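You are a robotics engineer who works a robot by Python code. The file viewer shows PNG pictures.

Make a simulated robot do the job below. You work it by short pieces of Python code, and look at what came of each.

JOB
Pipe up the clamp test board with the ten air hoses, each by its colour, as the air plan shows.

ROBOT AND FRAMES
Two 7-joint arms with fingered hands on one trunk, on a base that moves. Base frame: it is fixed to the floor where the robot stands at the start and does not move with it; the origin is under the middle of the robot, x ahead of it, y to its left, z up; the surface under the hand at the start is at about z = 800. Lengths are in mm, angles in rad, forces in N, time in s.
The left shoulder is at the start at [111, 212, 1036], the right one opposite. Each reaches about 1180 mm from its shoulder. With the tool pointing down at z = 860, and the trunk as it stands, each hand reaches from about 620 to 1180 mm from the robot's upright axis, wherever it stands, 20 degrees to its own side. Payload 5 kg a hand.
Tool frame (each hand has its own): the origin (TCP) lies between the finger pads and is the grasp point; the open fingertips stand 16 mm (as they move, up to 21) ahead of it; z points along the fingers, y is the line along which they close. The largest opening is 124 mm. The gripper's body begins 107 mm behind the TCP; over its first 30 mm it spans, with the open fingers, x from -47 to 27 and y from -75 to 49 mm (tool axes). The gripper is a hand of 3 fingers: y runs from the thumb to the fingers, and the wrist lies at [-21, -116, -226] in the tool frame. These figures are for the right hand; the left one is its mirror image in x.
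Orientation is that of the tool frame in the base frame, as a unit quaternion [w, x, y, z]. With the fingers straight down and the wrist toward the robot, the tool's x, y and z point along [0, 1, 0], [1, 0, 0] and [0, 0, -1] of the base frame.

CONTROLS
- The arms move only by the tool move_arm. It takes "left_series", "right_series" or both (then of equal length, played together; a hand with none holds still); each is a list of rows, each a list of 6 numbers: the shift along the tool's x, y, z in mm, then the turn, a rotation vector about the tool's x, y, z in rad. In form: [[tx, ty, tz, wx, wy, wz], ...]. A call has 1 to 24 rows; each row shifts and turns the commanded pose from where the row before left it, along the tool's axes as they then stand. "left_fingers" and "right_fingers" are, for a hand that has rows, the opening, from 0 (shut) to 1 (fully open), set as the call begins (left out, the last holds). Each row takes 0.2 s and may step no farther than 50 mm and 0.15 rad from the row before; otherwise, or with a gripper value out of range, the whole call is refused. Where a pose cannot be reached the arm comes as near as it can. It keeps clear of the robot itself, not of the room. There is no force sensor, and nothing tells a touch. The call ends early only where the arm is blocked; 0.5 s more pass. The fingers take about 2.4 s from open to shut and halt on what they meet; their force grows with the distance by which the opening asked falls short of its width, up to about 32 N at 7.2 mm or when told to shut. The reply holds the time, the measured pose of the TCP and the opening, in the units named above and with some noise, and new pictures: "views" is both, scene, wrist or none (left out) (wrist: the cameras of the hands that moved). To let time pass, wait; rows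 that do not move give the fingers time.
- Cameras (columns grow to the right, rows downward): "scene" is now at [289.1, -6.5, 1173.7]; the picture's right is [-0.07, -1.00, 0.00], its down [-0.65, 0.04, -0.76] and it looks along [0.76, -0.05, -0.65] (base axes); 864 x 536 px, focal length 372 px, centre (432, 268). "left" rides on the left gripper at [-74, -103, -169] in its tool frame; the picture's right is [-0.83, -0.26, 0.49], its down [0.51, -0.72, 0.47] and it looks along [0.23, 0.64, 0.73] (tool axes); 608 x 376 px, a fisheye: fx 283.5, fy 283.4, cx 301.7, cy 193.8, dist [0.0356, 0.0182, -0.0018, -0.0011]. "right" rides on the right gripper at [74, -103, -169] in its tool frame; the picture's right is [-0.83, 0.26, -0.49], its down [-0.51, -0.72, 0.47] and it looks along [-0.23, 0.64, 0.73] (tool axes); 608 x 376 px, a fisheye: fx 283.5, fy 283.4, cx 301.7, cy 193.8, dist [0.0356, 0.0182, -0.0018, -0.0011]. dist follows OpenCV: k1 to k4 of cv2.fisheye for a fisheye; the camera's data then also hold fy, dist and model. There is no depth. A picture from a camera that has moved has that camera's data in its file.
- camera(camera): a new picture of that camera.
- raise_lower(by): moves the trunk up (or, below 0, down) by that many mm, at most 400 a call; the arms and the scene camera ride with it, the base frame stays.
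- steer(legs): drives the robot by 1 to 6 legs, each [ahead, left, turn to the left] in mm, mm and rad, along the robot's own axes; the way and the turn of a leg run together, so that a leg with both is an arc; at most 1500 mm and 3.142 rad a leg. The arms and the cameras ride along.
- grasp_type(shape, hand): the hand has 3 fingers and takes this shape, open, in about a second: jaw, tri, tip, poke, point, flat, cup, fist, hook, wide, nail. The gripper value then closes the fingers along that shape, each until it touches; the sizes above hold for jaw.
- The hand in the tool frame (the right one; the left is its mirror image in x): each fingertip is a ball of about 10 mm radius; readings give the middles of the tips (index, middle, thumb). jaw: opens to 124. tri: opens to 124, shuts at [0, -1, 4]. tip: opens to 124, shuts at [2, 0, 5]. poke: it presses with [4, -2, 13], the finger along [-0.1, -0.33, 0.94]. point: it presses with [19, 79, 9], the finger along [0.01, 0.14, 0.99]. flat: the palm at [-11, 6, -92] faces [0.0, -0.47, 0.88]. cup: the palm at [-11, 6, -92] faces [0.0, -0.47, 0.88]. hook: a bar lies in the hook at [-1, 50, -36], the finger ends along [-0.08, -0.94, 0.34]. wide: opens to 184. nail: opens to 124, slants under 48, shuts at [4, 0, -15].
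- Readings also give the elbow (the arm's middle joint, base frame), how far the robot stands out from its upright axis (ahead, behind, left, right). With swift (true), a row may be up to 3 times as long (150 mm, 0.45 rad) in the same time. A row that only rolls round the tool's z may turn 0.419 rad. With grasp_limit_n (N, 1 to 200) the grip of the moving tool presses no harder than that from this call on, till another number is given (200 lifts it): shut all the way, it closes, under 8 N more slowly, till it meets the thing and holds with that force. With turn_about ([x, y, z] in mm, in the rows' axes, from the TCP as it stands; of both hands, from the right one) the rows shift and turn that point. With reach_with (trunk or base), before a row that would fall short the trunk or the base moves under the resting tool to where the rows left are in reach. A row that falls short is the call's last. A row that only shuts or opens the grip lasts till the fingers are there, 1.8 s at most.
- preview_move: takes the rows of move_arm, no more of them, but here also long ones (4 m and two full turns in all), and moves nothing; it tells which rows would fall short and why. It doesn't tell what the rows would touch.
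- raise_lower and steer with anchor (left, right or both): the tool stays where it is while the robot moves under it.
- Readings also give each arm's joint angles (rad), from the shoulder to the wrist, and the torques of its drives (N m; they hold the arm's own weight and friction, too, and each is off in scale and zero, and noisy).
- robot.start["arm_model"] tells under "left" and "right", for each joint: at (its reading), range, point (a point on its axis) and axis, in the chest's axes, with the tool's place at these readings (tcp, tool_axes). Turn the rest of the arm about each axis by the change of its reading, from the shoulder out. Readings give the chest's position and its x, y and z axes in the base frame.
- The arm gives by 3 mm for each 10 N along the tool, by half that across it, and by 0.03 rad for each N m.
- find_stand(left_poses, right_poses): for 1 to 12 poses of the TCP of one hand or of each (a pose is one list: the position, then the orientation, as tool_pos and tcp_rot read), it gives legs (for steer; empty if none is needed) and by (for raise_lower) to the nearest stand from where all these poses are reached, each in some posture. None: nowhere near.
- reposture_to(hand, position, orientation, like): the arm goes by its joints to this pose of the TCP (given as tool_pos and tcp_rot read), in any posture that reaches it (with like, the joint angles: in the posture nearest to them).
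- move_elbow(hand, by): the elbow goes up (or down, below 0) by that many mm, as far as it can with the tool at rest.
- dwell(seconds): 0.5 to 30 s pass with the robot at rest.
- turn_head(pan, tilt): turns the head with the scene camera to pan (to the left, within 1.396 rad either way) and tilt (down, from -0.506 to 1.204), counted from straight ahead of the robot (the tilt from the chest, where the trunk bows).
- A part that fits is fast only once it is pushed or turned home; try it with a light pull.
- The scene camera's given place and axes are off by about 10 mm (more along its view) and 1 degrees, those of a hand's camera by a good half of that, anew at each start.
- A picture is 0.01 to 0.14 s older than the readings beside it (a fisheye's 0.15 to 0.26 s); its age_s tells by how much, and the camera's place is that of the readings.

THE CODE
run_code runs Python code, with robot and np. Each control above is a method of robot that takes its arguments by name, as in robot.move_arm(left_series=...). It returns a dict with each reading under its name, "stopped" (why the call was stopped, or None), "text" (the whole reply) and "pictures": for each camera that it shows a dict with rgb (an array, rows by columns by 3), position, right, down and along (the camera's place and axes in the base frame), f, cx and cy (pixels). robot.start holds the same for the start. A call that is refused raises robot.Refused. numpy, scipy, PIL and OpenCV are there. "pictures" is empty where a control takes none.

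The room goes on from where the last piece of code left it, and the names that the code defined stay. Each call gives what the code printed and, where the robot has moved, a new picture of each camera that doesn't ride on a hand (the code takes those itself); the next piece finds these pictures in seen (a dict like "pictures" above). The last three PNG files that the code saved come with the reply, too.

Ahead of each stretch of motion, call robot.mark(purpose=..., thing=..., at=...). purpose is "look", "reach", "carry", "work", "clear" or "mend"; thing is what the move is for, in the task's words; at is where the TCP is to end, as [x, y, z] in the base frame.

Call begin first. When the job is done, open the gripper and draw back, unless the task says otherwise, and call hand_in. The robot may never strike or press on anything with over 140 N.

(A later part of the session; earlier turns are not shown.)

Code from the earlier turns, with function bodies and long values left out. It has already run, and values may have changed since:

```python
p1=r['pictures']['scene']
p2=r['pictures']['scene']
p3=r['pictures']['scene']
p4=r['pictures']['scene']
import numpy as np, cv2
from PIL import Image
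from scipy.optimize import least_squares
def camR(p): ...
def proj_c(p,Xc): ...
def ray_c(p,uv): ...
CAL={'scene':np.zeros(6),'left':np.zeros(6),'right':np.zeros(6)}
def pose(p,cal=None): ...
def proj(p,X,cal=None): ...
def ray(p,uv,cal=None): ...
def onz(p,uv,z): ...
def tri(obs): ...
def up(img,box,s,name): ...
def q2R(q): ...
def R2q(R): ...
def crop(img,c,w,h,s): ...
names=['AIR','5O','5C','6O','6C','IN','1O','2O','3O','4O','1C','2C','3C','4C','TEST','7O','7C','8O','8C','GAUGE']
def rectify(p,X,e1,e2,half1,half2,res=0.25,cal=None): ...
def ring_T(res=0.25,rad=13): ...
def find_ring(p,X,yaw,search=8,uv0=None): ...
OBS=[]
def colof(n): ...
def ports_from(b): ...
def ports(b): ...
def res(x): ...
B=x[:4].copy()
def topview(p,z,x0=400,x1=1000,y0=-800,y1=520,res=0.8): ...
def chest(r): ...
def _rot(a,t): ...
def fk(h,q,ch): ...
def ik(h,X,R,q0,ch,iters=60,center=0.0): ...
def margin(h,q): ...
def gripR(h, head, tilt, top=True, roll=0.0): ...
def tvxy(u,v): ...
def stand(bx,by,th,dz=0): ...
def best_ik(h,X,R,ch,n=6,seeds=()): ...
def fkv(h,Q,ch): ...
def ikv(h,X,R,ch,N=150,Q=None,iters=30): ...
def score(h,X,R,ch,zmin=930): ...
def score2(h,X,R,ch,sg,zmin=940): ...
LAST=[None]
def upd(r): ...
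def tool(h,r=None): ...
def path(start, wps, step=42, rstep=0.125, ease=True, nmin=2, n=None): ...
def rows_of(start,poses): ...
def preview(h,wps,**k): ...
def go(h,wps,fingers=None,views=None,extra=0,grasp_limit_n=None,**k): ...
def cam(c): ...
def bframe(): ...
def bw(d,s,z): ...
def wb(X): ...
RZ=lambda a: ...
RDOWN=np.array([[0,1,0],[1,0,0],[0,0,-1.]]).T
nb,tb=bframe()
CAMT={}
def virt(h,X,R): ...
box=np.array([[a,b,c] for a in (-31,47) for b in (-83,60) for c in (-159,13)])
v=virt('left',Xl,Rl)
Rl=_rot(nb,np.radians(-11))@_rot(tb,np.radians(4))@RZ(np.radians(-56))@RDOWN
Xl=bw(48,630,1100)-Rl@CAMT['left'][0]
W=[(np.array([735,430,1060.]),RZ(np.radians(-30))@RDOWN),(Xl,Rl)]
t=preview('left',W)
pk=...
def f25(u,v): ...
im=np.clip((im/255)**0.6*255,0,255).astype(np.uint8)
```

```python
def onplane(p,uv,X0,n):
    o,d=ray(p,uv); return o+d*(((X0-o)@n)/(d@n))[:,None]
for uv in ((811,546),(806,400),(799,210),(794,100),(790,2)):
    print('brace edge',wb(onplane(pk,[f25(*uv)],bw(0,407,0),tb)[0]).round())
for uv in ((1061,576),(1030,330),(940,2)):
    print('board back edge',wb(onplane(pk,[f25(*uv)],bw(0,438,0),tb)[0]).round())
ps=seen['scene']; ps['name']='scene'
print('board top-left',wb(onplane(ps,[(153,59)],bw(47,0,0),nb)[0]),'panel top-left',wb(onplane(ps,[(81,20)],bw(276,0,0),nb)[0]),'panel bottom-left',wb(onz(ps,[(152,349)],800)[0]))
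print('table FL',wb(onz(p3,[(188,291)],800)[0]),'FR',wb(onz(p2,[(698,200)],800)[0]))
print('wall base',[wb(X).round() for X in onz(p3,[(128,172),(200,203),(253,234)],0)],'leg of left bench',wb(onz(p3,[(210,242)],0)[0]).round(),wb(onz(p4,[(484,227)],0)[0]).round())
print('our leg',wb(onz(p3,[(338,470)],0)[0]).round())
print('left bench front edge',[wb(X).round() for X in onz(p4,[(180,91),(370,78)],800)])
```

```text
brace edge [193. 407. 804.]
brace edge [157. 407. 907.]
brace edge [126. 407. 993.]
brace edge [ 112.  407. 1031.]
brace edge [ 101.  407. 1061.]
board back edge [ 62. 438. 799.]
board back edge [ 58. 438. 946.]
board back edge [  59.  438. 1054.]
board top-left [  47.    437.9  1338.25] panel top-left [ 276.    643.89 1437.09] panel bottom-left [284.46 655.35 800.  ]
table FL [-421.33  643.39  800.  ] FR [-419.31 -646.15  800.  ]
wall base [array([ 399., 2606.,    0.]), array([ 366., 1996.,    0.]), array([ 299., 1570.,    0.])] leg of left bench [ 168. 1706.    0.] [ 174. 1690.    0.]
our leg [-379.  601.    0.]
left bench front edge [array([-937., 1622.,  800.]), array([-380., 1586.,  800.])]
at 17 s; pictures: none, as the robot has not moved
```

```python
HS=np.array([[-1,-22,5,10],[-1,-33,-22,14],[-2,-50,-58,15],[-3,-55,-80,19],[-3,-58,-105,22],
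[-2,22,5,10],[-4,32,-17,13],[-6,45,-45,13],[-9,40,-72,13],[-12,35,-100,17],
[14,-4,-57,10],[16,15,-42,13],[18,42,-50,13],[16,38,-75,13],[14,35,-100,17],
[-10,10,-115,20],[14,10,-115,20],[-6,-30,-130,25],[12,-30,-130,25],[5,-65,-155,35],[14,-90,-190,47],[21,-116,-226,52],[-74,-103,-169,20],[-50,-100,-180,10],[40,-45,-115,7]],float)
def draw_hand(p,h,X,R,s,box,HS_=None):
    HS_=HS if HS_ is None else HS_
    x0,y0,x1,y1=box; im=cv2.resize(p['rgb'][y0:y1,x0:x1],None,fx=s,fy=s,interpolation=cv2.INTER_CUBIC)
    o,Rc=pose(p)
    for c in HS_:
        v=c[:3]*np.array([1 if h=='left' else -1,1,1]); W_=X+R@v; u=proj(p,W_)[0]; rr=c[3]*p['f']/((W_-o)@Rc[:,2])
        cv2.circle(im,(int((u[0]-x0+.5)*s),int((u[1]-y0+.5)*s)),int(rr*s),(255,255,0),1)
    return im
X,R=tool('left'); a=draw_hand(ps,'left',X,R,5,(0,150,220,340))
X,R=tool('right'); b=draw_hand(p1,'right',X,R,3,(600,0,864,270))
Image.fromarray(a).save('a.png'); Image.fromarray(b).save('b.png')
```

```text
at 17 s; pictures: a.png, b.png
```

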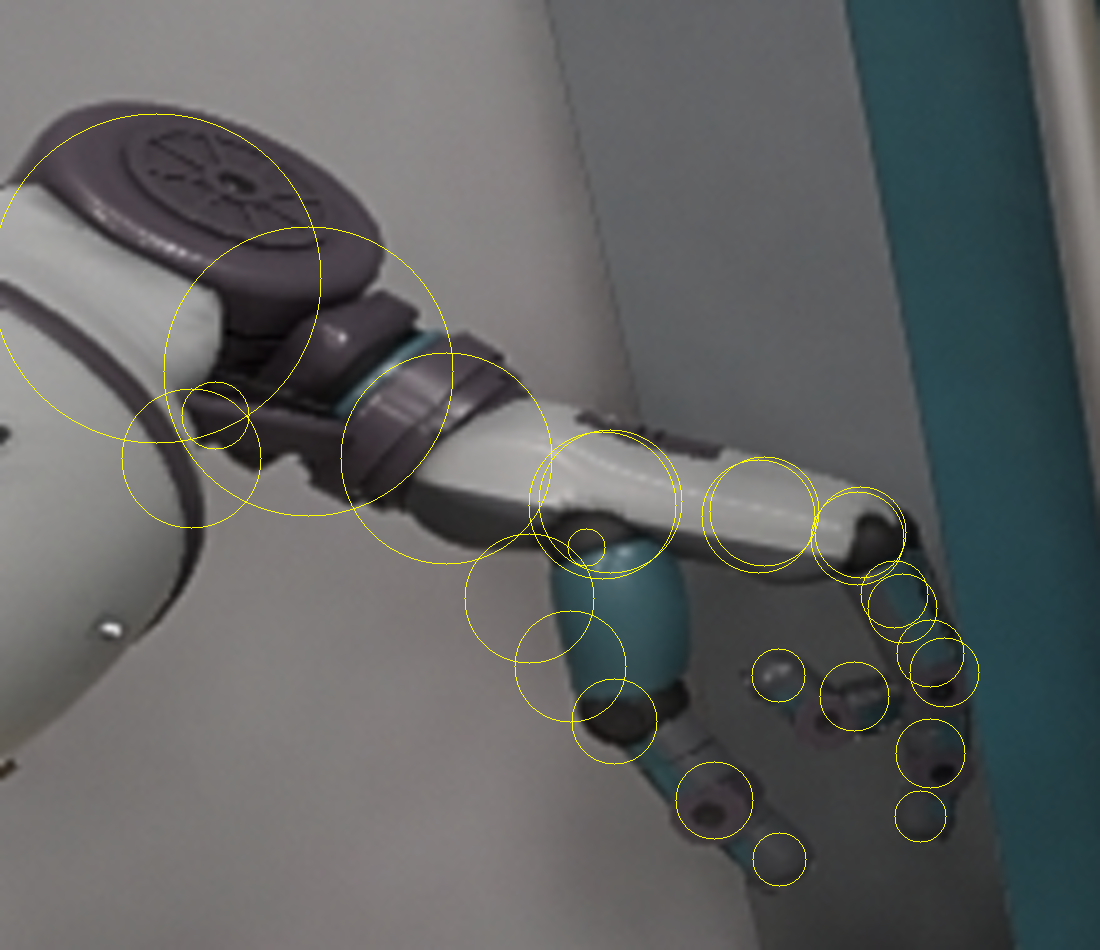

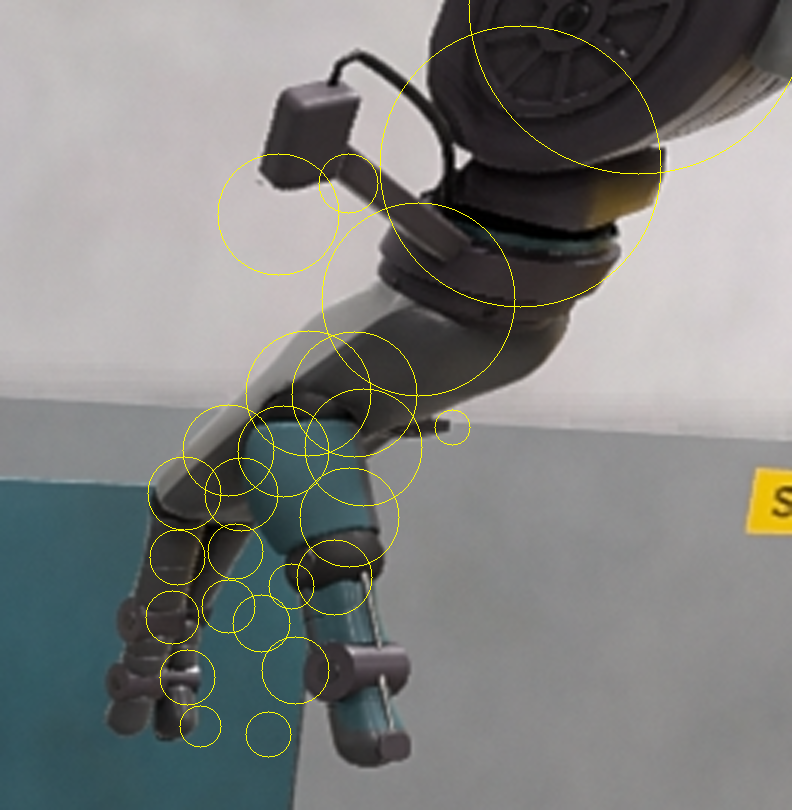

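```python
HS=np.array([[-1,-22,5,10],[-1,-38,-18,14],[-2,-47,-38,12],[-2,-53,-57,15],[-3,-45,-82,19],[-3,-38,-108,20],
[-2,22,5,10],[-4,32,-17,13],[-6,45,-45,13],[-9,40,-72,13],[-12,35,-100,17],
[14,-4,-57,10],[16,15,-42,13],[18,42,-50,13],[16,38,-75,13],[14,35,-100,17],
[-10,10,-115,20],[14,10,-115,20],[-6,-30,-130,25],[12,-30,-130,25],[15,-68,-158,36],[19,-85,-183,42],[-76,-110,-182,22],[-50,-98,-178,10],[40,-45,-115,7]],float)
def arm_spheres(h,q,ch):
    X,R,pts,axs=fk(h,q,ch); m=np.array([1 if h=='left' else -1,1,1])
    S=[np.r_[X+R@(c[:3]*m),c[3]] for c in HS]
    w=pts[5]; a=axs[5]; e1=axs[4]; e2=np.cross(a,e1)
    for k in range(8):
        for o in (-35,35): S.append(np.r_[w+a*o+40*(np.cos(k*np.pi/4)*e1+np.sin(k*np.pi/4)*e2),22])
    for f in np.linspace(0.2,1,6): S.append(np.r_[w+(pts[3]-w)*f,62])
    return np.array(S)
def clear_back(S):
    n,t=bframe(); d=(S[:,:3]-B[:3])@n; s=(S[:,:3]-B[:3])@t; z=S[:,2]; r=S[:,3]
    pan=np.hypot(np.maximum(278-d,0),np.maximum(s-650,0))-r
    wall=300-d-r
    brd=np.sqrt(np.maximum(np.maximum(47-d,d-62),0)**2+np.maximum(s-439,0)**2+np.maximum(z-1338,0)**2)-r
    e=(d-(195-0.357*(z-800)))*0.942
    gus=np.sqrt(np.maximum(np.maximum(396-s,s-411),0)**2+np.maximum(e,0)**2+np.maximum(55-d,0)**2)-r
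    return pan.min(),wall.min(),brd.min(),gus.min()
def bstand(d,s,deg,dz=0):
    X=bw(d,s,0); return stand(X[0],X[1],B[3]+np.radians(deg),dz)
def Rh(yaw,tilt,roll=0):
    # closing direction: -t turned by yaw; tilt about the closing axis; roll lifts the thumb
    R=RZ(B[3]-np.pi/2+np.radians(yaw))@RDOWN
    return R@_rot(np.array([0,1.,0]),np.radians(tilt))@_rot(np.array([1.,0,0]),np.radians(roll))
ch=bstand(-640,880,-50)
G=bw(213,338,811)
for yaw in (-45,-35,-25,0,25,35,45,60):
    best=[]
    for tilt in range(-35,36,5):
        R=Rh(yaw,tilt); X=G-R@np.array([-1.5,0,5])
        Q,m,pts=ikv('left',X,R,ch,60)
        k=(Q[:,5]<0)&(m>0.1)&(pts[:,3,2]>950)
        c=[(min(clear_back(arm_spheres('left',q,ch))),tilt,q) for q in Q[k][:10]]
        if c: best.append(max(c,key=lambda t:t[0]))
    if best:
        b=max(best,key=lambda t:t[0]); print(yaw,round(b[0],1),b[1],b[2].round(2),np.array(clear_back(arm_spheres('left',b[2],ch))),wb(fk('left',b[2],ch)[2][3]))
    else: print(yaw,None)
```

```text
-45 -9.6 35 [ 2.65  0.81 -2.29  1.37  2.64 -0.53 -1.78] [-9.64 12.36 60.58 -8.52] [  56.5   891.1  1148.78]
-35 -4.7 30 [-0.64  2.28  1.12  1.39  2.12 -0.6  -1.23] [ 6.27 28.27 63.47 -4.67] [  65.74  901.05 1105.83]
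-25 0.7 20 [ 2.12  0.85 -1.36  1.31  1.66 -0.97 -0.86] [ 0.73 22.73 72.06  8.11] [ 68.39 885.44 999.  ]
0 15.0 10 [ 2.26  0.84 -1.59  1.32  1.57 -0.91 -0.26] [17.89 39.89 24.05 15.  ] [  68.97  878.42 1040.67]
25 -9.5 -10 [ 2.61 -0.26  2.22  1.28 -1.38 -1.1  -1.32] [-8.64 13.36 -8.76 -9.5 ] [-192.09  530.03 1182.96]
35 -11.1 -15 [ 1.96  0.84 -1.12  1.33  1.32 -1.07  0.43] [ -6.6   15.4   46.61 -11.12] [ 63.36 890.12 954.47]
45 -1.1 -5 [ 1.97  0.8  -1.12  1.42  1.01 -1.22  0.69] [ 5.18 27.18 10.26 -1.1 ] [ 61.27 873.22 952.89]
60 -3.4 -15 [ 2.63  0.8  -2.2   1.48  1.35 -0.73  1.29] [-3.39 18.61 21.96 -2.81] [  55.49  881.44 1149.02]
at 17 s; pictures: none, as the robot has not moved
```

```python
def twist(p0_,p1_):
    th=p1_[2]-p0_[2]; d=RZ(-p0_[2])[:2,:2]@(np.array(p1_[:2])-np.array(p0_[:2]))
    if abs(th)<1e-6: return [float(d[0]),float(d[1]),0.]
    V=np.array([[np.sin(th),-(1-np.cos(th))],[1-np.cos(th),np.sin(th)]])/th
    v=np.linalg.solve(V,d); return [float(v[0]),float(v[1]),float(th)]
def bpose(d,s,deg): X=bw(d,s,0); return [X[0],X[1],B[3]+np.radians(deg)]
cur=LAST[0]['robot x, y, heading']
l1=twist(cur,bpose(-800,650,-33)); print(l1,bpose(-800,650,-33))
robot.mark(purpose="reach", thing="blue air hose behind the test board", at=tool('left')[0].tolist())
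r=upd(robot.steer(legs=[l1],anchor='left'))
print(r['text'])
```

```text
[-98.61827414385529, 429.0830276097539, -0.4105348988371461] [np.float64(-8.47624394007947), np.float64(436.0243291554081), np.float64(-0.4145348988371461)]
time: 26.1
left_tool_pos: [943.3, 470.0, 938.0]
left_tcp_rot: [0.089, 0.953, 0.286, -0.048]
left_opening: 22.8
left_shape: tip
left_fingertips: [[-2.5, 22.5, 5.5], [13.6, -3.8, -56.6], [-0.8, -23.0, 4.6]]
left_joint angles: [1.995, 1.087, -0.972, 1.44, 1.731, -1.196, -0.246]
left_joint torques: [36.39, 8.45, 20.97, 1.29, 0.96, 1.36, 0.46]
left_elbow: [560.1, 860.2, 994.4]
right_tool_pos: [592.7, -187.7, 1213.1]
right_tcp_rot: [0.0, 0.836, 0.548, -0.001]
right_opening: 118.5
right_shape: tip
right_fingertips: [[1.7, 67.1, 4.3], [-13.0, -3.9, -57.6], [-0.7, -71.1, 1.7]]
right_joint angles: [0.209, 2.351, 0.805, 1.531, 1.932, -1.178, 0.543]
right_joint torques: [31.1, 17.7, 11.96, -10.37, -0.36, 0.96, 0.16]
right_elbow: [46.6, -175.1, 1341.8]
trunk travel left (down, up): [-225.0, 339.0]
robot x, y, heading: [-13.1, 432.1, -0.409]
stands out: [918.0, 302.0, 707.0, 629.0]
chest position: [75.7, 393.5, 1047.8]
chest axes: [[0.7158, -0.3112, -0.6251], [0.3985, 0.9172, -0.0003], [0.5734, -0.2489, 0.7805]]
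head pan, tilt: [0.0, 0.3]
at 26 s; pictures: scene
```

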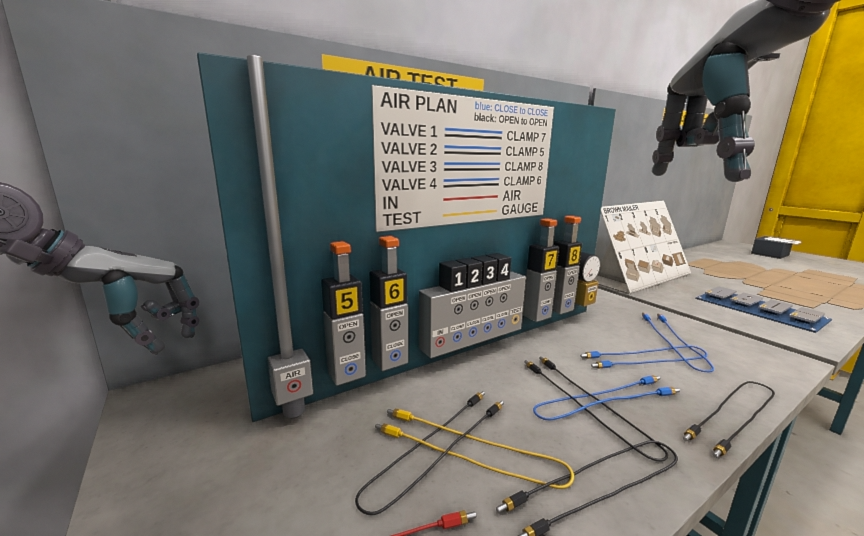

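```python
def rings(p,skip=(),search=6,thr=0.6,Bx=None):
    Pp=ports(B if Bx is None else Bx); out=[]
    for n in names:
        if n in skip: continue
        uv,s=find_ring(p,Pp[n],B[3],search=search)
        if uv is not None and s>thr: out.append((p,n,uv,s))
    return out
def fitB(obs):
    f=lambda b:np.concatenate([proj(p,ports(b)[n])[0]-uv for p,n,uv,s in obs])
    s=least_squares(f,B,loss='soft_l1',f_scale=0.2,x_scale=[1,1,1,0.002]); return s.x,np.sqrt(np.mean(s.fun**2))
p8=r['pictures']['scene']; p8['name']='scene'
o8=rings(p8,search=9); b,e=fitB(o8); print(len(o8),b-B,np.degrees(b[3]-B[3]),e)
HS_TIP=HS.copy()
def jaw(op):
    y=10+op/2; k=(op-24)/100
    return np.array([[-1,-y,3,10],[-1,-38-30*k,-18-9*k,14],[-2,-47-15*k,-38-6*k,12],[-2,-53-5*k,-59,15],[-3,-45,-82,19],[-3,-38,-108,20],
    [-8.5,y,5,10],[-10,32+40*k,-17-4*k,13],[-11,45+18*k,-45-4*k,13],[-12,40+9*k,-72,13],[-12,35,-100,17],
    [16.5,y,5,10],[16,32+40*k,-17-4*k,13],[16,45+18*k,-45-4*k,13],[15,40+9*k,-72,13],[14,35,-100,17]]+HS_TIP[15:].tolist())
def rake_pose(d,s,z,op,tilt,roll,yaw=0):
    R=Rh(yaw,tilt,roll); return bw(d,s,z)-R@np.array([4,10+op/2,5]),R
for st in ((-800,650,-33),(-720,770,-42),(-640,880,-50)):
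    ch=bstand(*st)
    for op,roll in ((124,10),(124,25),(80,25),(60,35),(60,-25)):
        HS=jaw(op); out=[]
        for tilt in (0,5,10):
          for yaw in (0,10):
            cs=[]
            for d,s in ((216,312),(228,400)):
                X,R=rake_pose(d,s,811,op,tilt,roll,yaw); Q,m,pts=ikv('left',X,R,ch,40); k=(Q[:,5]<0)&(m>0.1)&(pts[:,3,2]>930)
                cs.append(max([min(clear_back(arm_spheres('left',q,ch))) for q in Q[k][:6]],default=-99))
            out.append((round(min(cs),1),tilt,yaw,np.round(cs,1).tolist()))
        print(st,op,roll,max(out),'thumb z',(X+R@HS[0,:3])[2].round())
```

```text
20 [0.36 0.01 0.01 0.  ] 0.033785054995490546 0.04698440631051294
(-800, 650, -33) 124 10 (np.float64(6.4), 5, 10, [6.4, 12.9]) thumb z 837.0
(-800, 650, -33) 124 25 (np.float64(-16.0), 5, 0, [-13.6, -16.0]) thumb z 872.0
(-800, 650, -33) 80 25 (np.float64(-23.9), 5, 0, [-23.9, -16.0]) thumb z 854.0
(-800, 650, -33) 60 35 (np.float64(-51.9), 10, 0, [-51.9, -17.4]) thumb z 857.0
(-800, 650, -33) 60 -25 (np.float64(-9.7), 10, 0, [-0.8, -9.7]) thumb z 779.0
(-720, 770, -42) 124 10 (np.float64(12.3), 10, 0, [14.5, 12.3]) thumb z 837.0
(-720, 770, -42) 124 25 (np.float64(-4.7), 10, 10, [-4.7, 12.6]) thumb z 872.0
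(-720, 770, -42) 80 25 (np.float64(-5.1), 5, 10, [2.5, -5.1]) thumb z 854.0
(-720, 770, -42) 60 35 (np.float64(-30.1), 10, 0, [-30.1, -17.4]) thumb z 857.0
(-720, 770, -42) 60 -25 (np.float64(-12.7), 10, 10, [-12.7, 11.6]) thumb z 779.0
(-640, 880, -50) 124 10 (np.float64(12.3), 10, 0, [14.5, 12.3]) thumb z 837.0
(-640, 880, -50) 124 25 (np.float64(-2.6), 10, 10, [-2.6, 12.6]) thumb z 872.0
(-640, 880, -50) 80 25 (np.float64(0.3), 5, 10, [5.2, 0.3]) thumb z 854.0
(-640, 880, -50) 60 35 (np.float64(-10.7), 5, 0, [-3.9, -10.7]) thumb z 857.0
(-640, 880, -50) 60 -25 (np.float64(-12.5), 10, 0, [-0.2, -12.5]) thumb z 779.0
at 26 s; pictures: none, as the robot has not moved
```

```python
OBS+=o8
ch=bstand(-710,780,-42); HS=jaw(124)
res_=[]
key=((228,440,850),(228,390,850),(226,350,850),(217,300,845),(217,305,811),(224,355,811),(229,400,811),(229,440,811))
for roll in (3,7,11):
  for tilt in (3,6,9,12):
    for yaw in (-6,0,6):
        cs=[];q=None
        for d,s,z in key:
            X,R=rake_pose(d,s,z,124,tilt,roll,yaw)
            q,e,er,pts=ik('left',X,R,q if q is not None else LAST[0]['left_joint angles'],ch)
            cs.append(clear_back(arm_spheres('left',q,ch)) if e<1 else [-99]*4)
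        cs=np.array(cs); res_.append((round(cs.min(),1),roll,tilt,yaw,cs.min(0).round().tolist(),cs.min(1).round().tolist(),q.round(2).tolist()))
for t in sorted(res_,reverse=True)[:6]: print(t)
```

```text
(np.float64(9.6), 11, 12, 0, [16.0, 38.0, 10.0, 10.0], [18.0, 18.0, 20.0, 10.0, 11.0, 15.0, 12.0, 16.0], [2.0, 0.99, -1.13, 1.45, 1.42, -1.29, -0.48])
(np.float64(9.6), 7, 12, 0, [14.0, 36.0, 16.0, 10.0], [15.0, 15.0, 18.0, 16.0, 10.0, 14.0, 12.0, 14.0], [1.97, 1.02, -1.1, 1.47, 1.46, -1.22, -0.5])
(np.float64(8.2), 3, 12, 0, [11.0, 33.0, 27.0, 8.0], [12.0, 13.0, 15.0, 20.0, 8.0, 14.0, 11.0, 11.0], [1.93, 1.05, -1.08, 1.48, 1.5, -1.15, -0.54])
(np.float64(6.3), 7, 9, 6, [17.0, 39.0, 6.0, 7.0], [19.0, 19.0, 21.0, 6.0, 7.0, 16.0, 14.0, 17.0], [1.98, 1.02, -1.12, 1.48, 1.44, -1.24, -0.37])
(np.float64(5.0), 3, 9, 6, [17.0, 39.0, 13.0, 5.0], [18.0, 19.0, 21.0, 13.0, 5.0, 15.0, 14.0, 17.0], [1.94, 1.05, -1.09, 1.5, 1.47, -1.16, -0.4])
(np.float64(3.8), 3, 6, 6, [4.0, 26.0, 21.0, 10.0], [5.0, 5.0, 8.0, 17.0, 10.0, 10.0, 4.0, 4.0], [1.94, 1.04, -1.08, 1.46, 1.52, -1.18, -0.42])
at 26 s; pictures: none, as the robot has not moved
```

```python
cur=LAST[0]['robot x, y, heading']
X1,R1=rake_pose(224,455,862,124,11,9,0)
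robot.mark(purpose="reach", thing="blue air hose behind the test board", at=X1.tolist())
r=upd(robot.steer(legs=[twist(cur,bpose(-710,780,-42))],anchor='left')); print(r['stopped'],r['robot x, y, heading'],wb(tool('left')[0]),r['left_joint angles'])
p9=r['pictures']['scene']; p9['name']='scene'; o=rings(p9); b,e=fitB(o); print(len(o),b-B,e); OBS+=o
def check(h,wps,fn,**k):
    ch=chest(LAST[0]); q=np.array(LAST[0][h+'_joint angles']); out=[]
    for X,R in path(tool(h),wps,**k):
        q,e,er,pts=ik(h,X,R,q,ch); out.append(min(fn(arm_spheres(h,q,ch))) if e<2 else -999)
    return np.round(out).astype(int).tolist()
HS=jaw(124)
print('now',clear_back(arm_spheres('left',np.array(r['left_joint angles']),chest(r))))
print(wb(X1),check('left',[(X1,R1)],clear_back)); print(preview('left',[(X1,R1)]))
```

```text
None [60.0, 578.6, -0.576] [141.74 525.09 938.9 ] [1.948, 1.225, -0.97, 1.74, 1.59, -1.103, 0.105]
19 [ 0.34  0.02 -0.    0.  ] 0.06070212365112184
now (np.float64(78.94759109539308), np.float64(100.94759109539308), np.float64(89.48191263573578), np.float64(37.47839037489632))
[216.98 525.33 877.14] [39, 39, 40, 35, 25, 18, 16]
every row is in reach
left fingertips at the last pose, as now bent (base frame): [[1019.0, 455.0, 868.0], [1019.0, 472.0, 934.0], [1012.0, 499.0, 877.0]]
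at 30 s; pictures: scene
```

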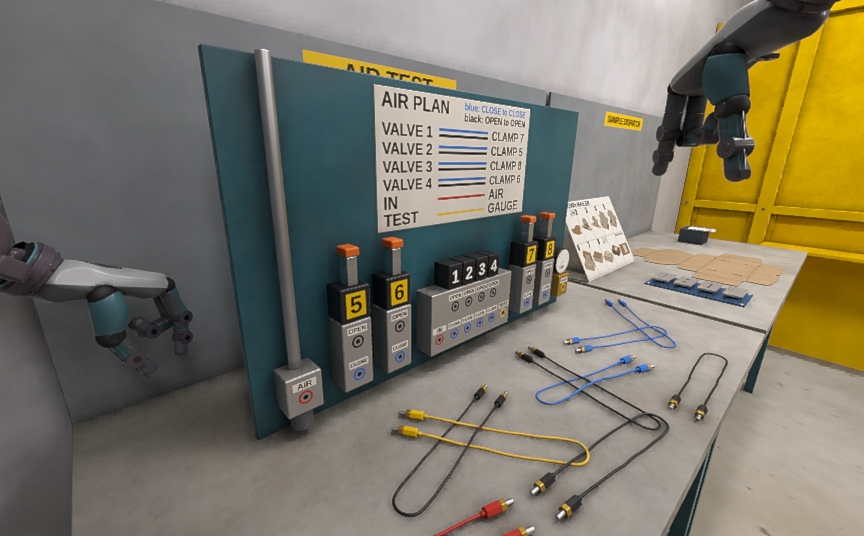

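```python
def refit(verbose=True):
    global B
    def res(x):
        cal={'scene':x[4:10],'left':x[10:16],'right':x[16:22]}
        Pp=ports(x[:4]); r=[]
        by={}
        for p,n,uv,s in OBS: by.setdefault(id(p),[p,[],[],[]]); e=by[id(p)]; e[1].append(Pp[n]); e[2].append(uv); e[3].append(0.2 if s>0.6 else 0.9)
        for p,X,uv,w in by.values(): r.append(((proj(p,np.array(X),cal[p['name']])-np.array(uv))/np.array(w)[:,None]).ravel())
        r+= [cal['scene']/np.array([6,6,10,.012,.012,.012]),cal['left']/np.array([4,4,6,.007,.007,.007]),cal['right']/np.array([4,4,6,.007,.007,.007])]
        return np.concatenate(r)
    s=least_squares(res,np.r_[B,CAL['scene'],CAL['left'],CAL['right']],loss='soft_l1',x_scale='jac'); x=s.x
    B=x[:4].copy(); CAL['scene']=x[4:10]; CAL['left']=x[10:16]; CAL['right']=x[16:22]
    if verbose:
        print('B',B[:3],np.degrees(B[3]).round(3),'rms',np.sqrt(np.mean(s.fun**2)).round(2))
        for k in CAL: print(k,CAL[k][:3],np.degrees(CAL[k][3:]))
refit(); nb,tb=bframe()
print('panel corner',wb(tri([(ps,(152,349)),(p8,(108,389)),(p9,(73,422))])))
print('panel foot',[wb(X).round(1) for X in onz(p9,[(73,422),(243,366)],800)],[wb(X).round(1) for X in onz(p8,[(108,389),(241,358)],800)])
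pk2=cam('left'); a=crop(p9['rgb'],(160,390),240,120,5); b=crop(pk2['rgb'],(330,170),240,200,5)
Image.fromarray(np.vstack([a,b])).save('a.png')
for d in (278,): print(proj(p9,[bw(d,s,800) for s in (645,500,400)]))
```

```text
B [885.71 -77.22 874.89] 9.241 rms 0.4
scene [  1.23 -11.47  11.45] [ 0.28  0.48 -0.71]
left [-0.33  4.58  4.78] [0.02 0.14 0.28]
right [-0.13  0.56  5.09] [-0.25 -0.05  0.5 ]
panel corner [269.87 646.66 807.92]
panel foot [array([286.4, 648.2, 800. ]), array([283.8, 390.1, 800. ])] [array([283.9, 649.9, 800. ]), array([277.1, 428.4, 800. ])]
[[ 75.65 423.78]
 [181.18 388.26]
 [238.73 368.89]]
at 30 s; pictures: a.png
```

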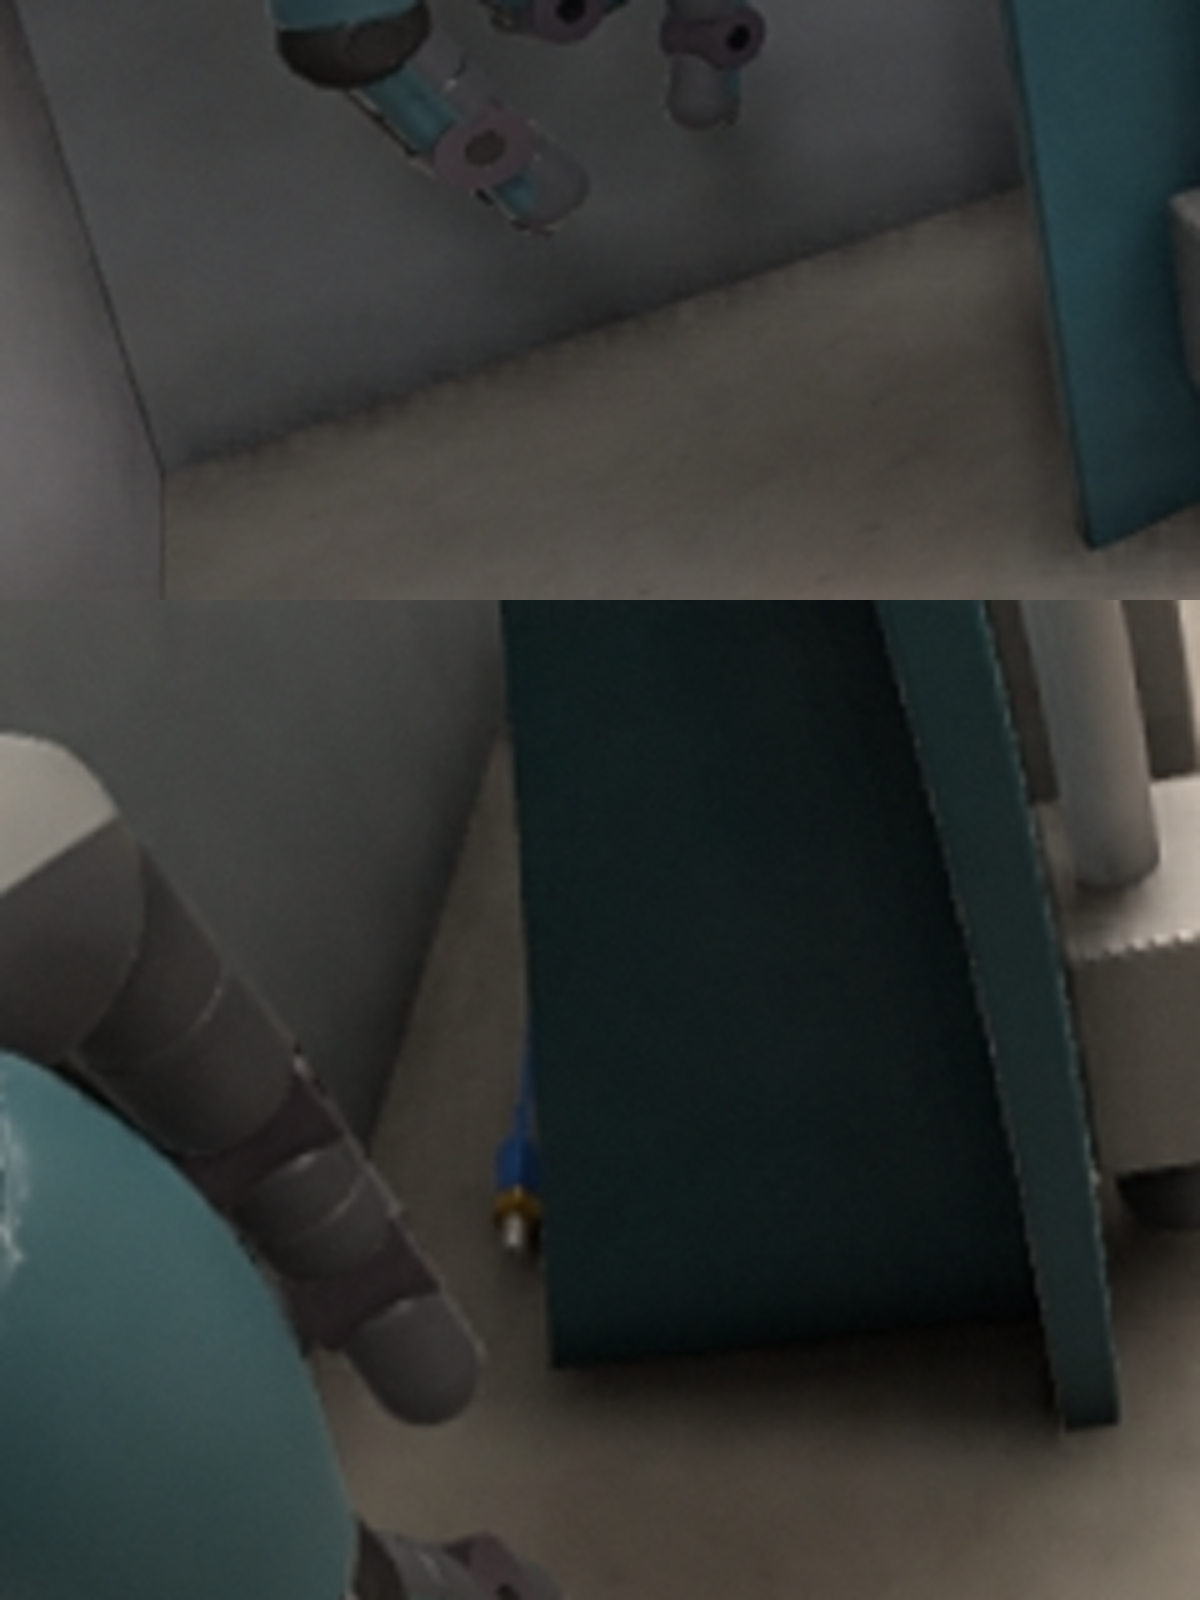

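```python
X1,R1=rake_pose(224,455,862,124,11,9,0)
robot.mark(purpose="reach", thing="blue air hose behind the test board", at=X1.tolist())
r=upd(robot.grasp_type(shape='jaw',hand='left'))
r=go('left',[(X1,R1)],step=30); print(r['left_fingertips'])
pk3=cam('left'); up(pk3['rgb'],(150,0,608,376),3,'a.png')
print(clear_back(arm_spheres('left',np.array(r['left_joint angles']),chest(r))))
```

```text
left at [1018.   477.6  877.5] err [2.5 1.5 0.4] rot err 0.006 open 118.8 q [ 2.02  1.03 -1.06  1.47  1.47 -1.36 -0.5 ] elbow [708.5, 877.9, 991.6]
[[-8.9, 69.4, 4.3], [15.8, 70.1, 5.1], [-0.4, -72.2, 2.1]]
(np.float64(14.652415349396819), np.float64(36.65241534939682), np.float64(113.82168045471818), np.float64(42.251747007123754))
at 33 s; pictures: scene, a.png
```

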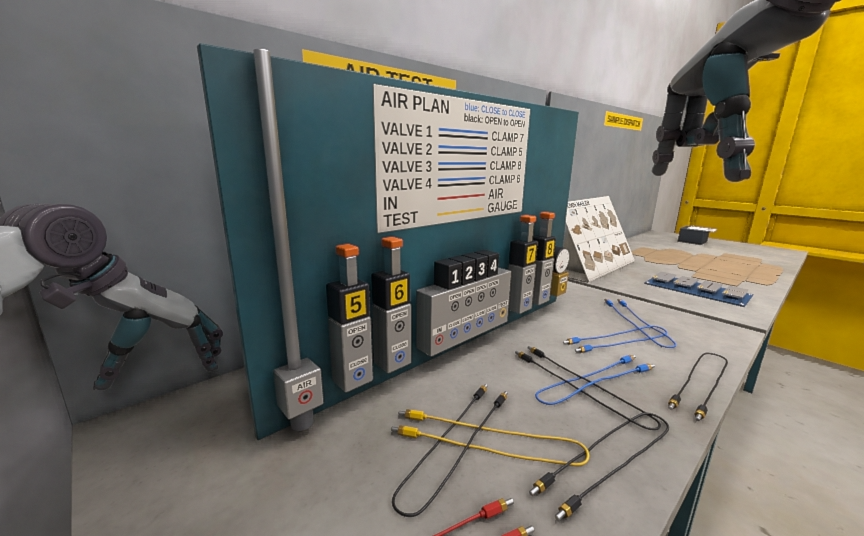

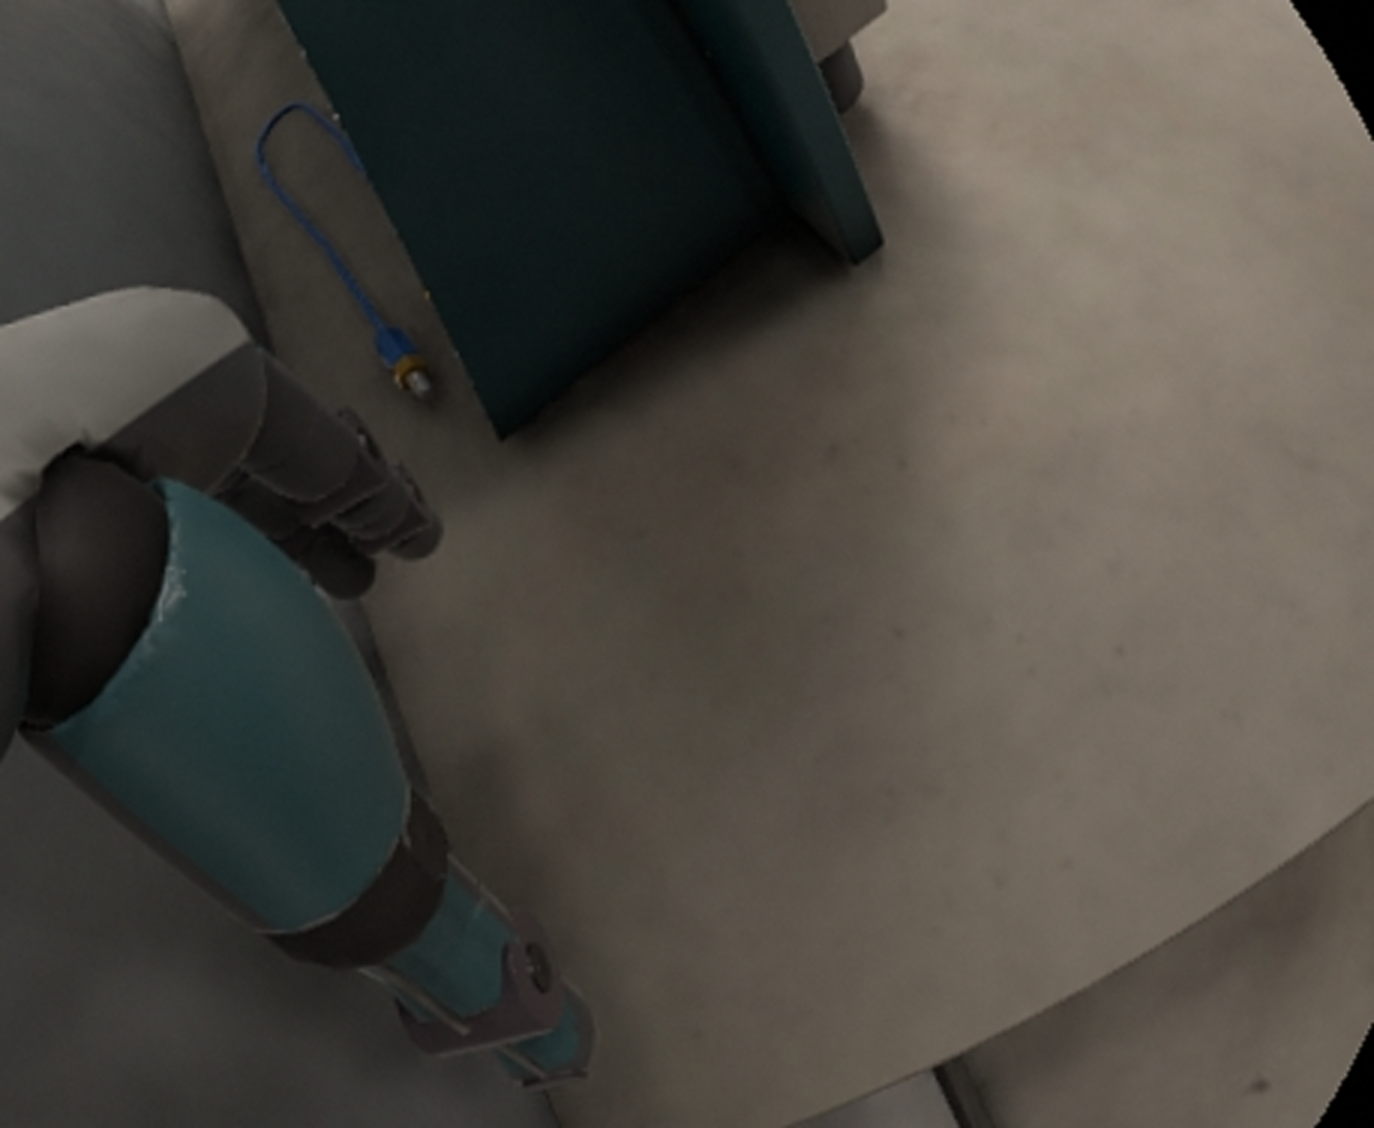

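```python
def fz(u,v,x0,y0,s): return (x0+(u+.5)/s-.5,y0+(v+.5)/s-.5)
for nm,uv,z in (('tip',(422,388),807),('nut',(412,373),807),('boot',(386,332),807),('hose',(350,282),803),('hose',(300,218),802),('apex',(290,106),802),('corner',(502,438),800),('panel',(165,5),800),('panel',(270,350),800),('panel',(550,1095),800),('board',(855,265),800),('board',(883,243),800)):
    print(nm,wb(onz(pk3,[fz(*uv,150,0,3)],z)[0]).round(1))
print('tri nut',wb(tri([(pk3,fz(412,373,150,0,3)),(pk,f25(792,468))])),'corner',wb(tri([(pk3,fz(502,438,150,0,3)),(pk,f25(811,546))])))
for uv in ((502,438),(400,238),(280,5)): print('edge',wb(onplane(pk3,[fz(*uv,150,0,3)],bw(0,407,0),tb)[0]).round())
im=np.clip((pk3['rgb']/255.)**0.6*255,0,255).astype(np.uint8); up(im,(250,80,330,160),10,'a.png')
```

```text
tip [211.8 361.3 807. ]
nut [212.9 350.6 807. ]
boot [215.3 319.4 807. ]
hose [222.3 267.2 803. ]
hose [233.5 186.4 802. ]
apex [207.4  71.4 802. ]
corner [194.6 403.  800. ]
panel [ 277.9 -370.6  800. ]
panel [281.2 255.  800. ]
panel [278.4 616.5 800. ]
board [ 59.  440.1 800. ]
board [ 46.9 440.  800. ]
tri nut [216.05 342.47 800.41] corner [192.99 407.14 804.68]
edge [193. 407. 805.]
edge [160. 407. 900.]
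edge [134. 407. 971.]
at 33 s; pictures: a.png
```

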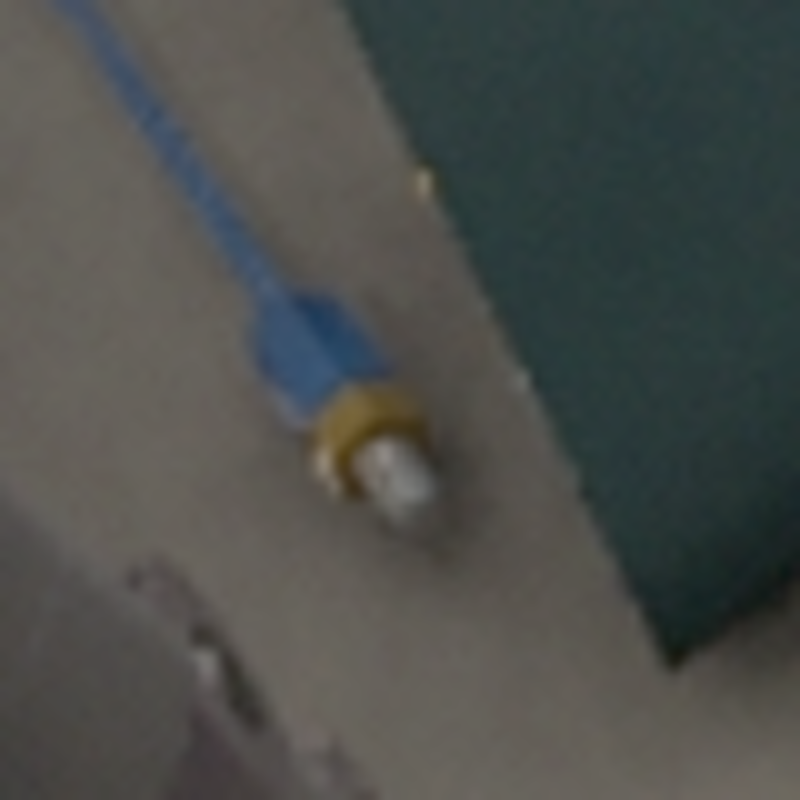

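```python
def tips(h,r=None):
    r=r or LAST[0]; X,R=tool(h,r); return np.array([X+R@np.array(v) for v in r[h+'_fingertips']])
X0,R0=tool('left')
W=[rake_pose(224,400,848,120,11,9),rake_pose(221,350,840,120,11.5,9),rake_pose(217,307,830,120,11.5,9)]
c=check('left',W,clear_back,step=20); print(c); t=preview('left',W,step=20); print(t)
if min(c)>5 and t.startswith('every'):
    robot.mark(purpose="reach", thing="blue air hose behind the test board", at=W[-1][0].tolist())
    r=go('left',W,step=20)
    print([wb(v).round(1) for v in tips('left')],clear_back(arm_spheres('left',np.array(r['left_joint angles']),chest(r))))
    pk4=cam('left'); im=np.clip((pk4['rgb']/255.)**0.6*255,0,255).astype(np.uint8); up(im,(150,0,608,376),3,'a.png')
```

```text
[13, 14, 15, 17, 18, 20, 22, 20, 18, 16]
every row is in reach
left fingertips at the last pose, as now bent (base frame): [[1038.0, 258.0, 828.0], [1061.0, 261.0, 832.0], [1017.0, 396.0, 853.0]]
left at [1030.9  327.9  843.5] err [-1.7  0.9 -1.3] rot err 0.006 open 118.8 q [ 2.06  0.76 -1.13  1.28  1.35 -1.3  -0.42] elbow [741.3, 750.3, 981.6]
[array([203. , 308.7, 826.7]), array([227.4, 308.3, 830.7]), array([205.8, 448.1, 852.7])] (np.float64(29.651082285279273), np.float64(51.65108228527927), np.float64(12.629140192030711), np.float64(15.191085076366235))
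at 35 s; pictures: scene, a.png
```

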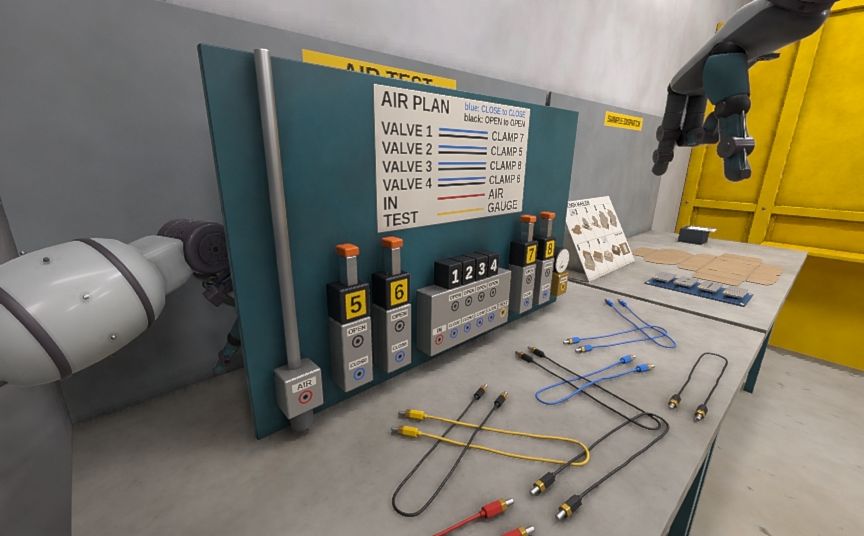

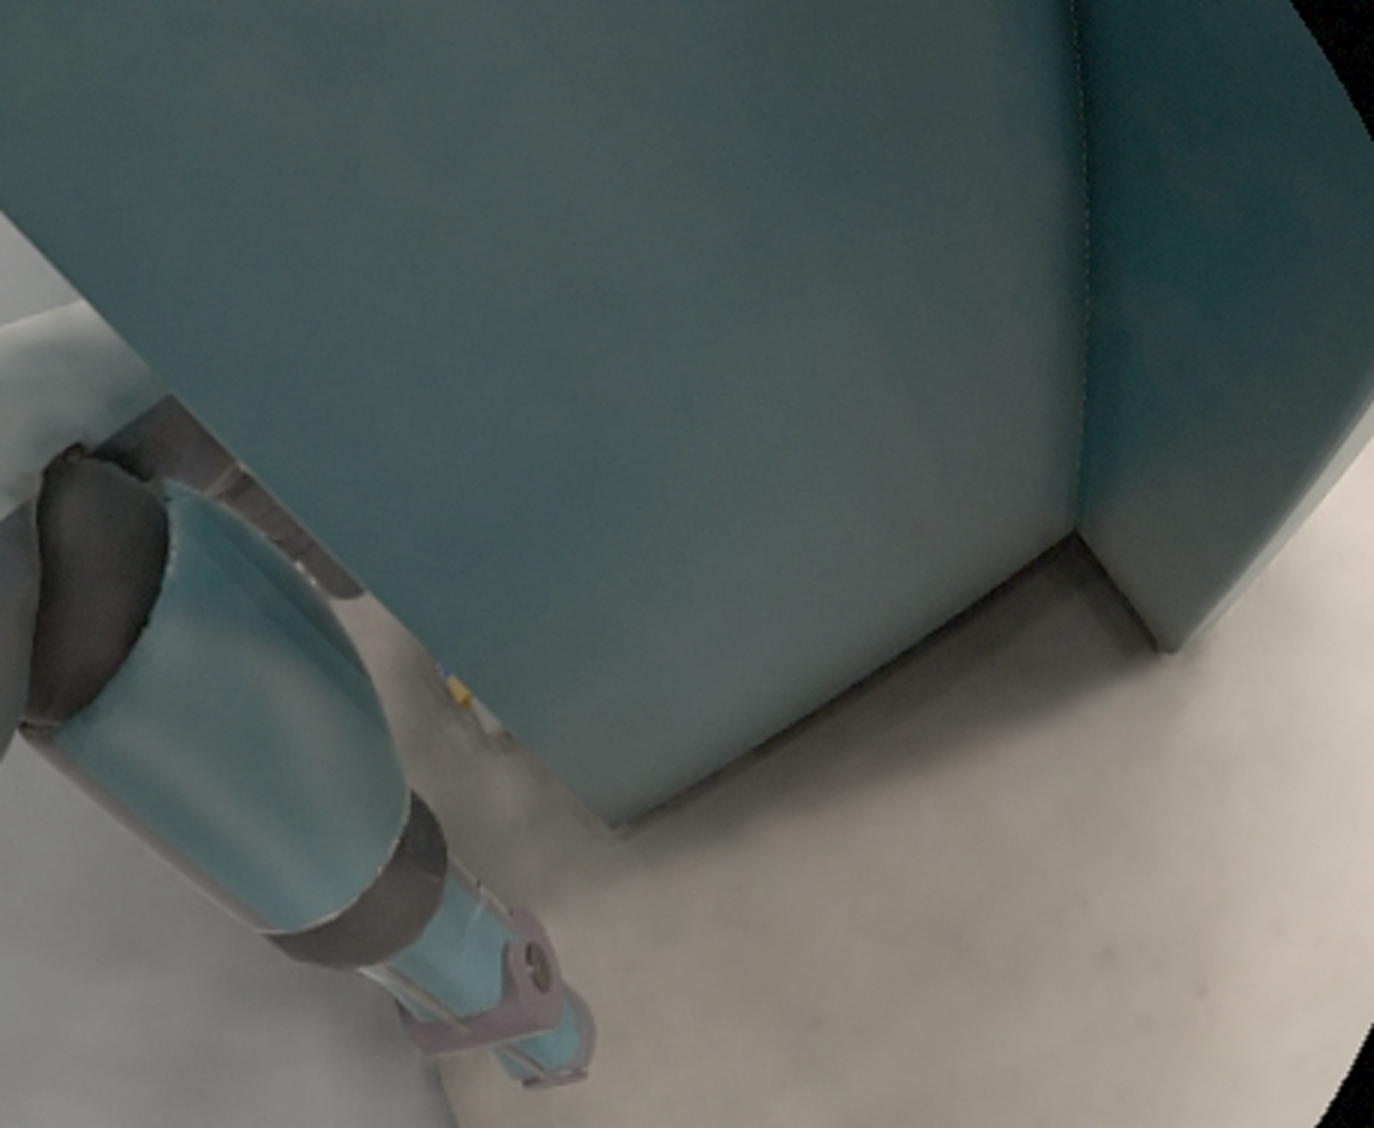

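```python
print('nut side',wb(onz(pk4,[fz(458,690,150,0,3)],808)[0]),'stem',wb(onz(pk4,[fz(490,722,150,0,3)],807)[0]),'corner',wb(onz(pk4,[fz(618,832,150,0,3)],800)[0]))
Wd=[rake_pose(217.5,306,813.2,120,11,9)]
Wr=[rake_pose(219,325,813.2,120,11,9),rake_pose(226,360,813.2,120,11,9),rake_pose(228,395,813.2,120,11,9),rake_pose(227,430,813.2,120,11,9)]
print(check('left',Wd+Wr,clear_back,step=15))
robot.mark(purpose="reach", thing="blue air hose behind the test board", at=Wd[-1][0].tolist())
r=go('left',Wd,step=8); print([wb(v).round(1) for v in tips('left')])
```

```text
nut side [218.39 347.84 808.  ] stem [213.16 361.63 807.  ] corner [194.36 405.71 800.  ]
[15, 14, 15, 18, 15, 13, 12, 12, 12, 12, 12]
left at [1033.3  324.5  829.6] err [-0.1 -1.6  1.6] rot err 0.006 open 118.8 q [ 2.04  0.76 -1.13  1.26  1.36 -1.28 -0.44] elbow [739.7, 749.0, 973.6]
[array([204.1, 304.9, 813.4]), array([228.5, 304.2, 817.3]), array([208.3, 444.5, 838.2])]
at 37 s; pictures: scene
```

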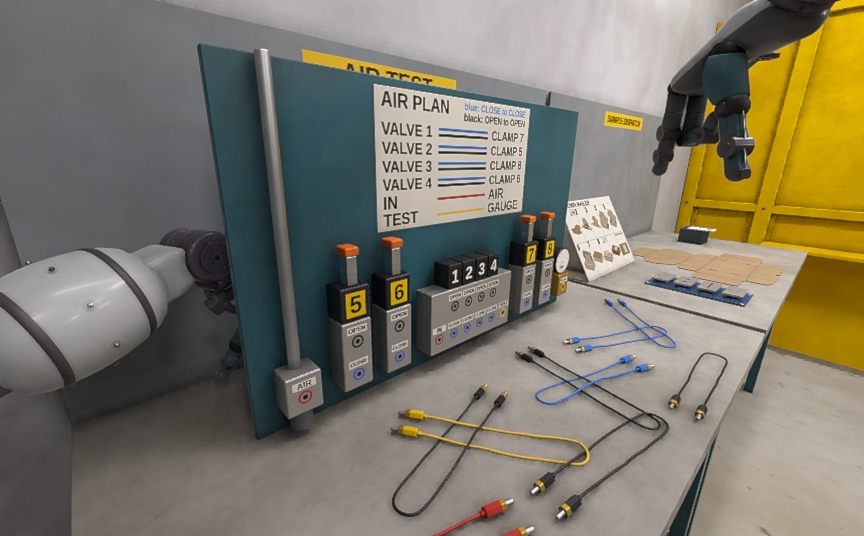

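```python
Wr=[rake_pose(218,320,813.6,120,11,9),rake_pose(224,352,813.6,120,11,9),rake_pose(227.5,382,813.6,120,11,9)]
robot.mark(purpose="work", thing="blue air hose behind the test board", at=Wr[-1][0].tolist())
r=go('left',Wr,step=10); print([wb(v).round(1) for v in tips('left')],clear_back(arm_spheres('left',np.array(r['left_joint angles']),chest(r))))
pk5=cam('left'); im=np.clip((pk5['rgb']/255.)**0.6*255,0,255).astype(np.uint8); up(im,(200,100,420,300),4,'a.png')
```

```text
left at [1031.   403.2  827.6] err [-0.1  0.5 -0.8] rot err 0.008 open 123.9 q [ 2.01  0.9  -1.11  1.37  1.4  -1.28 -0.46] elbow [729.5, 818.5, 974.7]
[array([214.3, 380.1, 811.5]), array([239.5, 380.7, 814.4]), array([218.1, 522.5, 836.5])] (np.float64(10.91043362686986), np.float64(32.91043362686986), np.float64(80.80864157250456), np.float64(18.534825354184342))
at 39 s; pictures: scene, a.png
```

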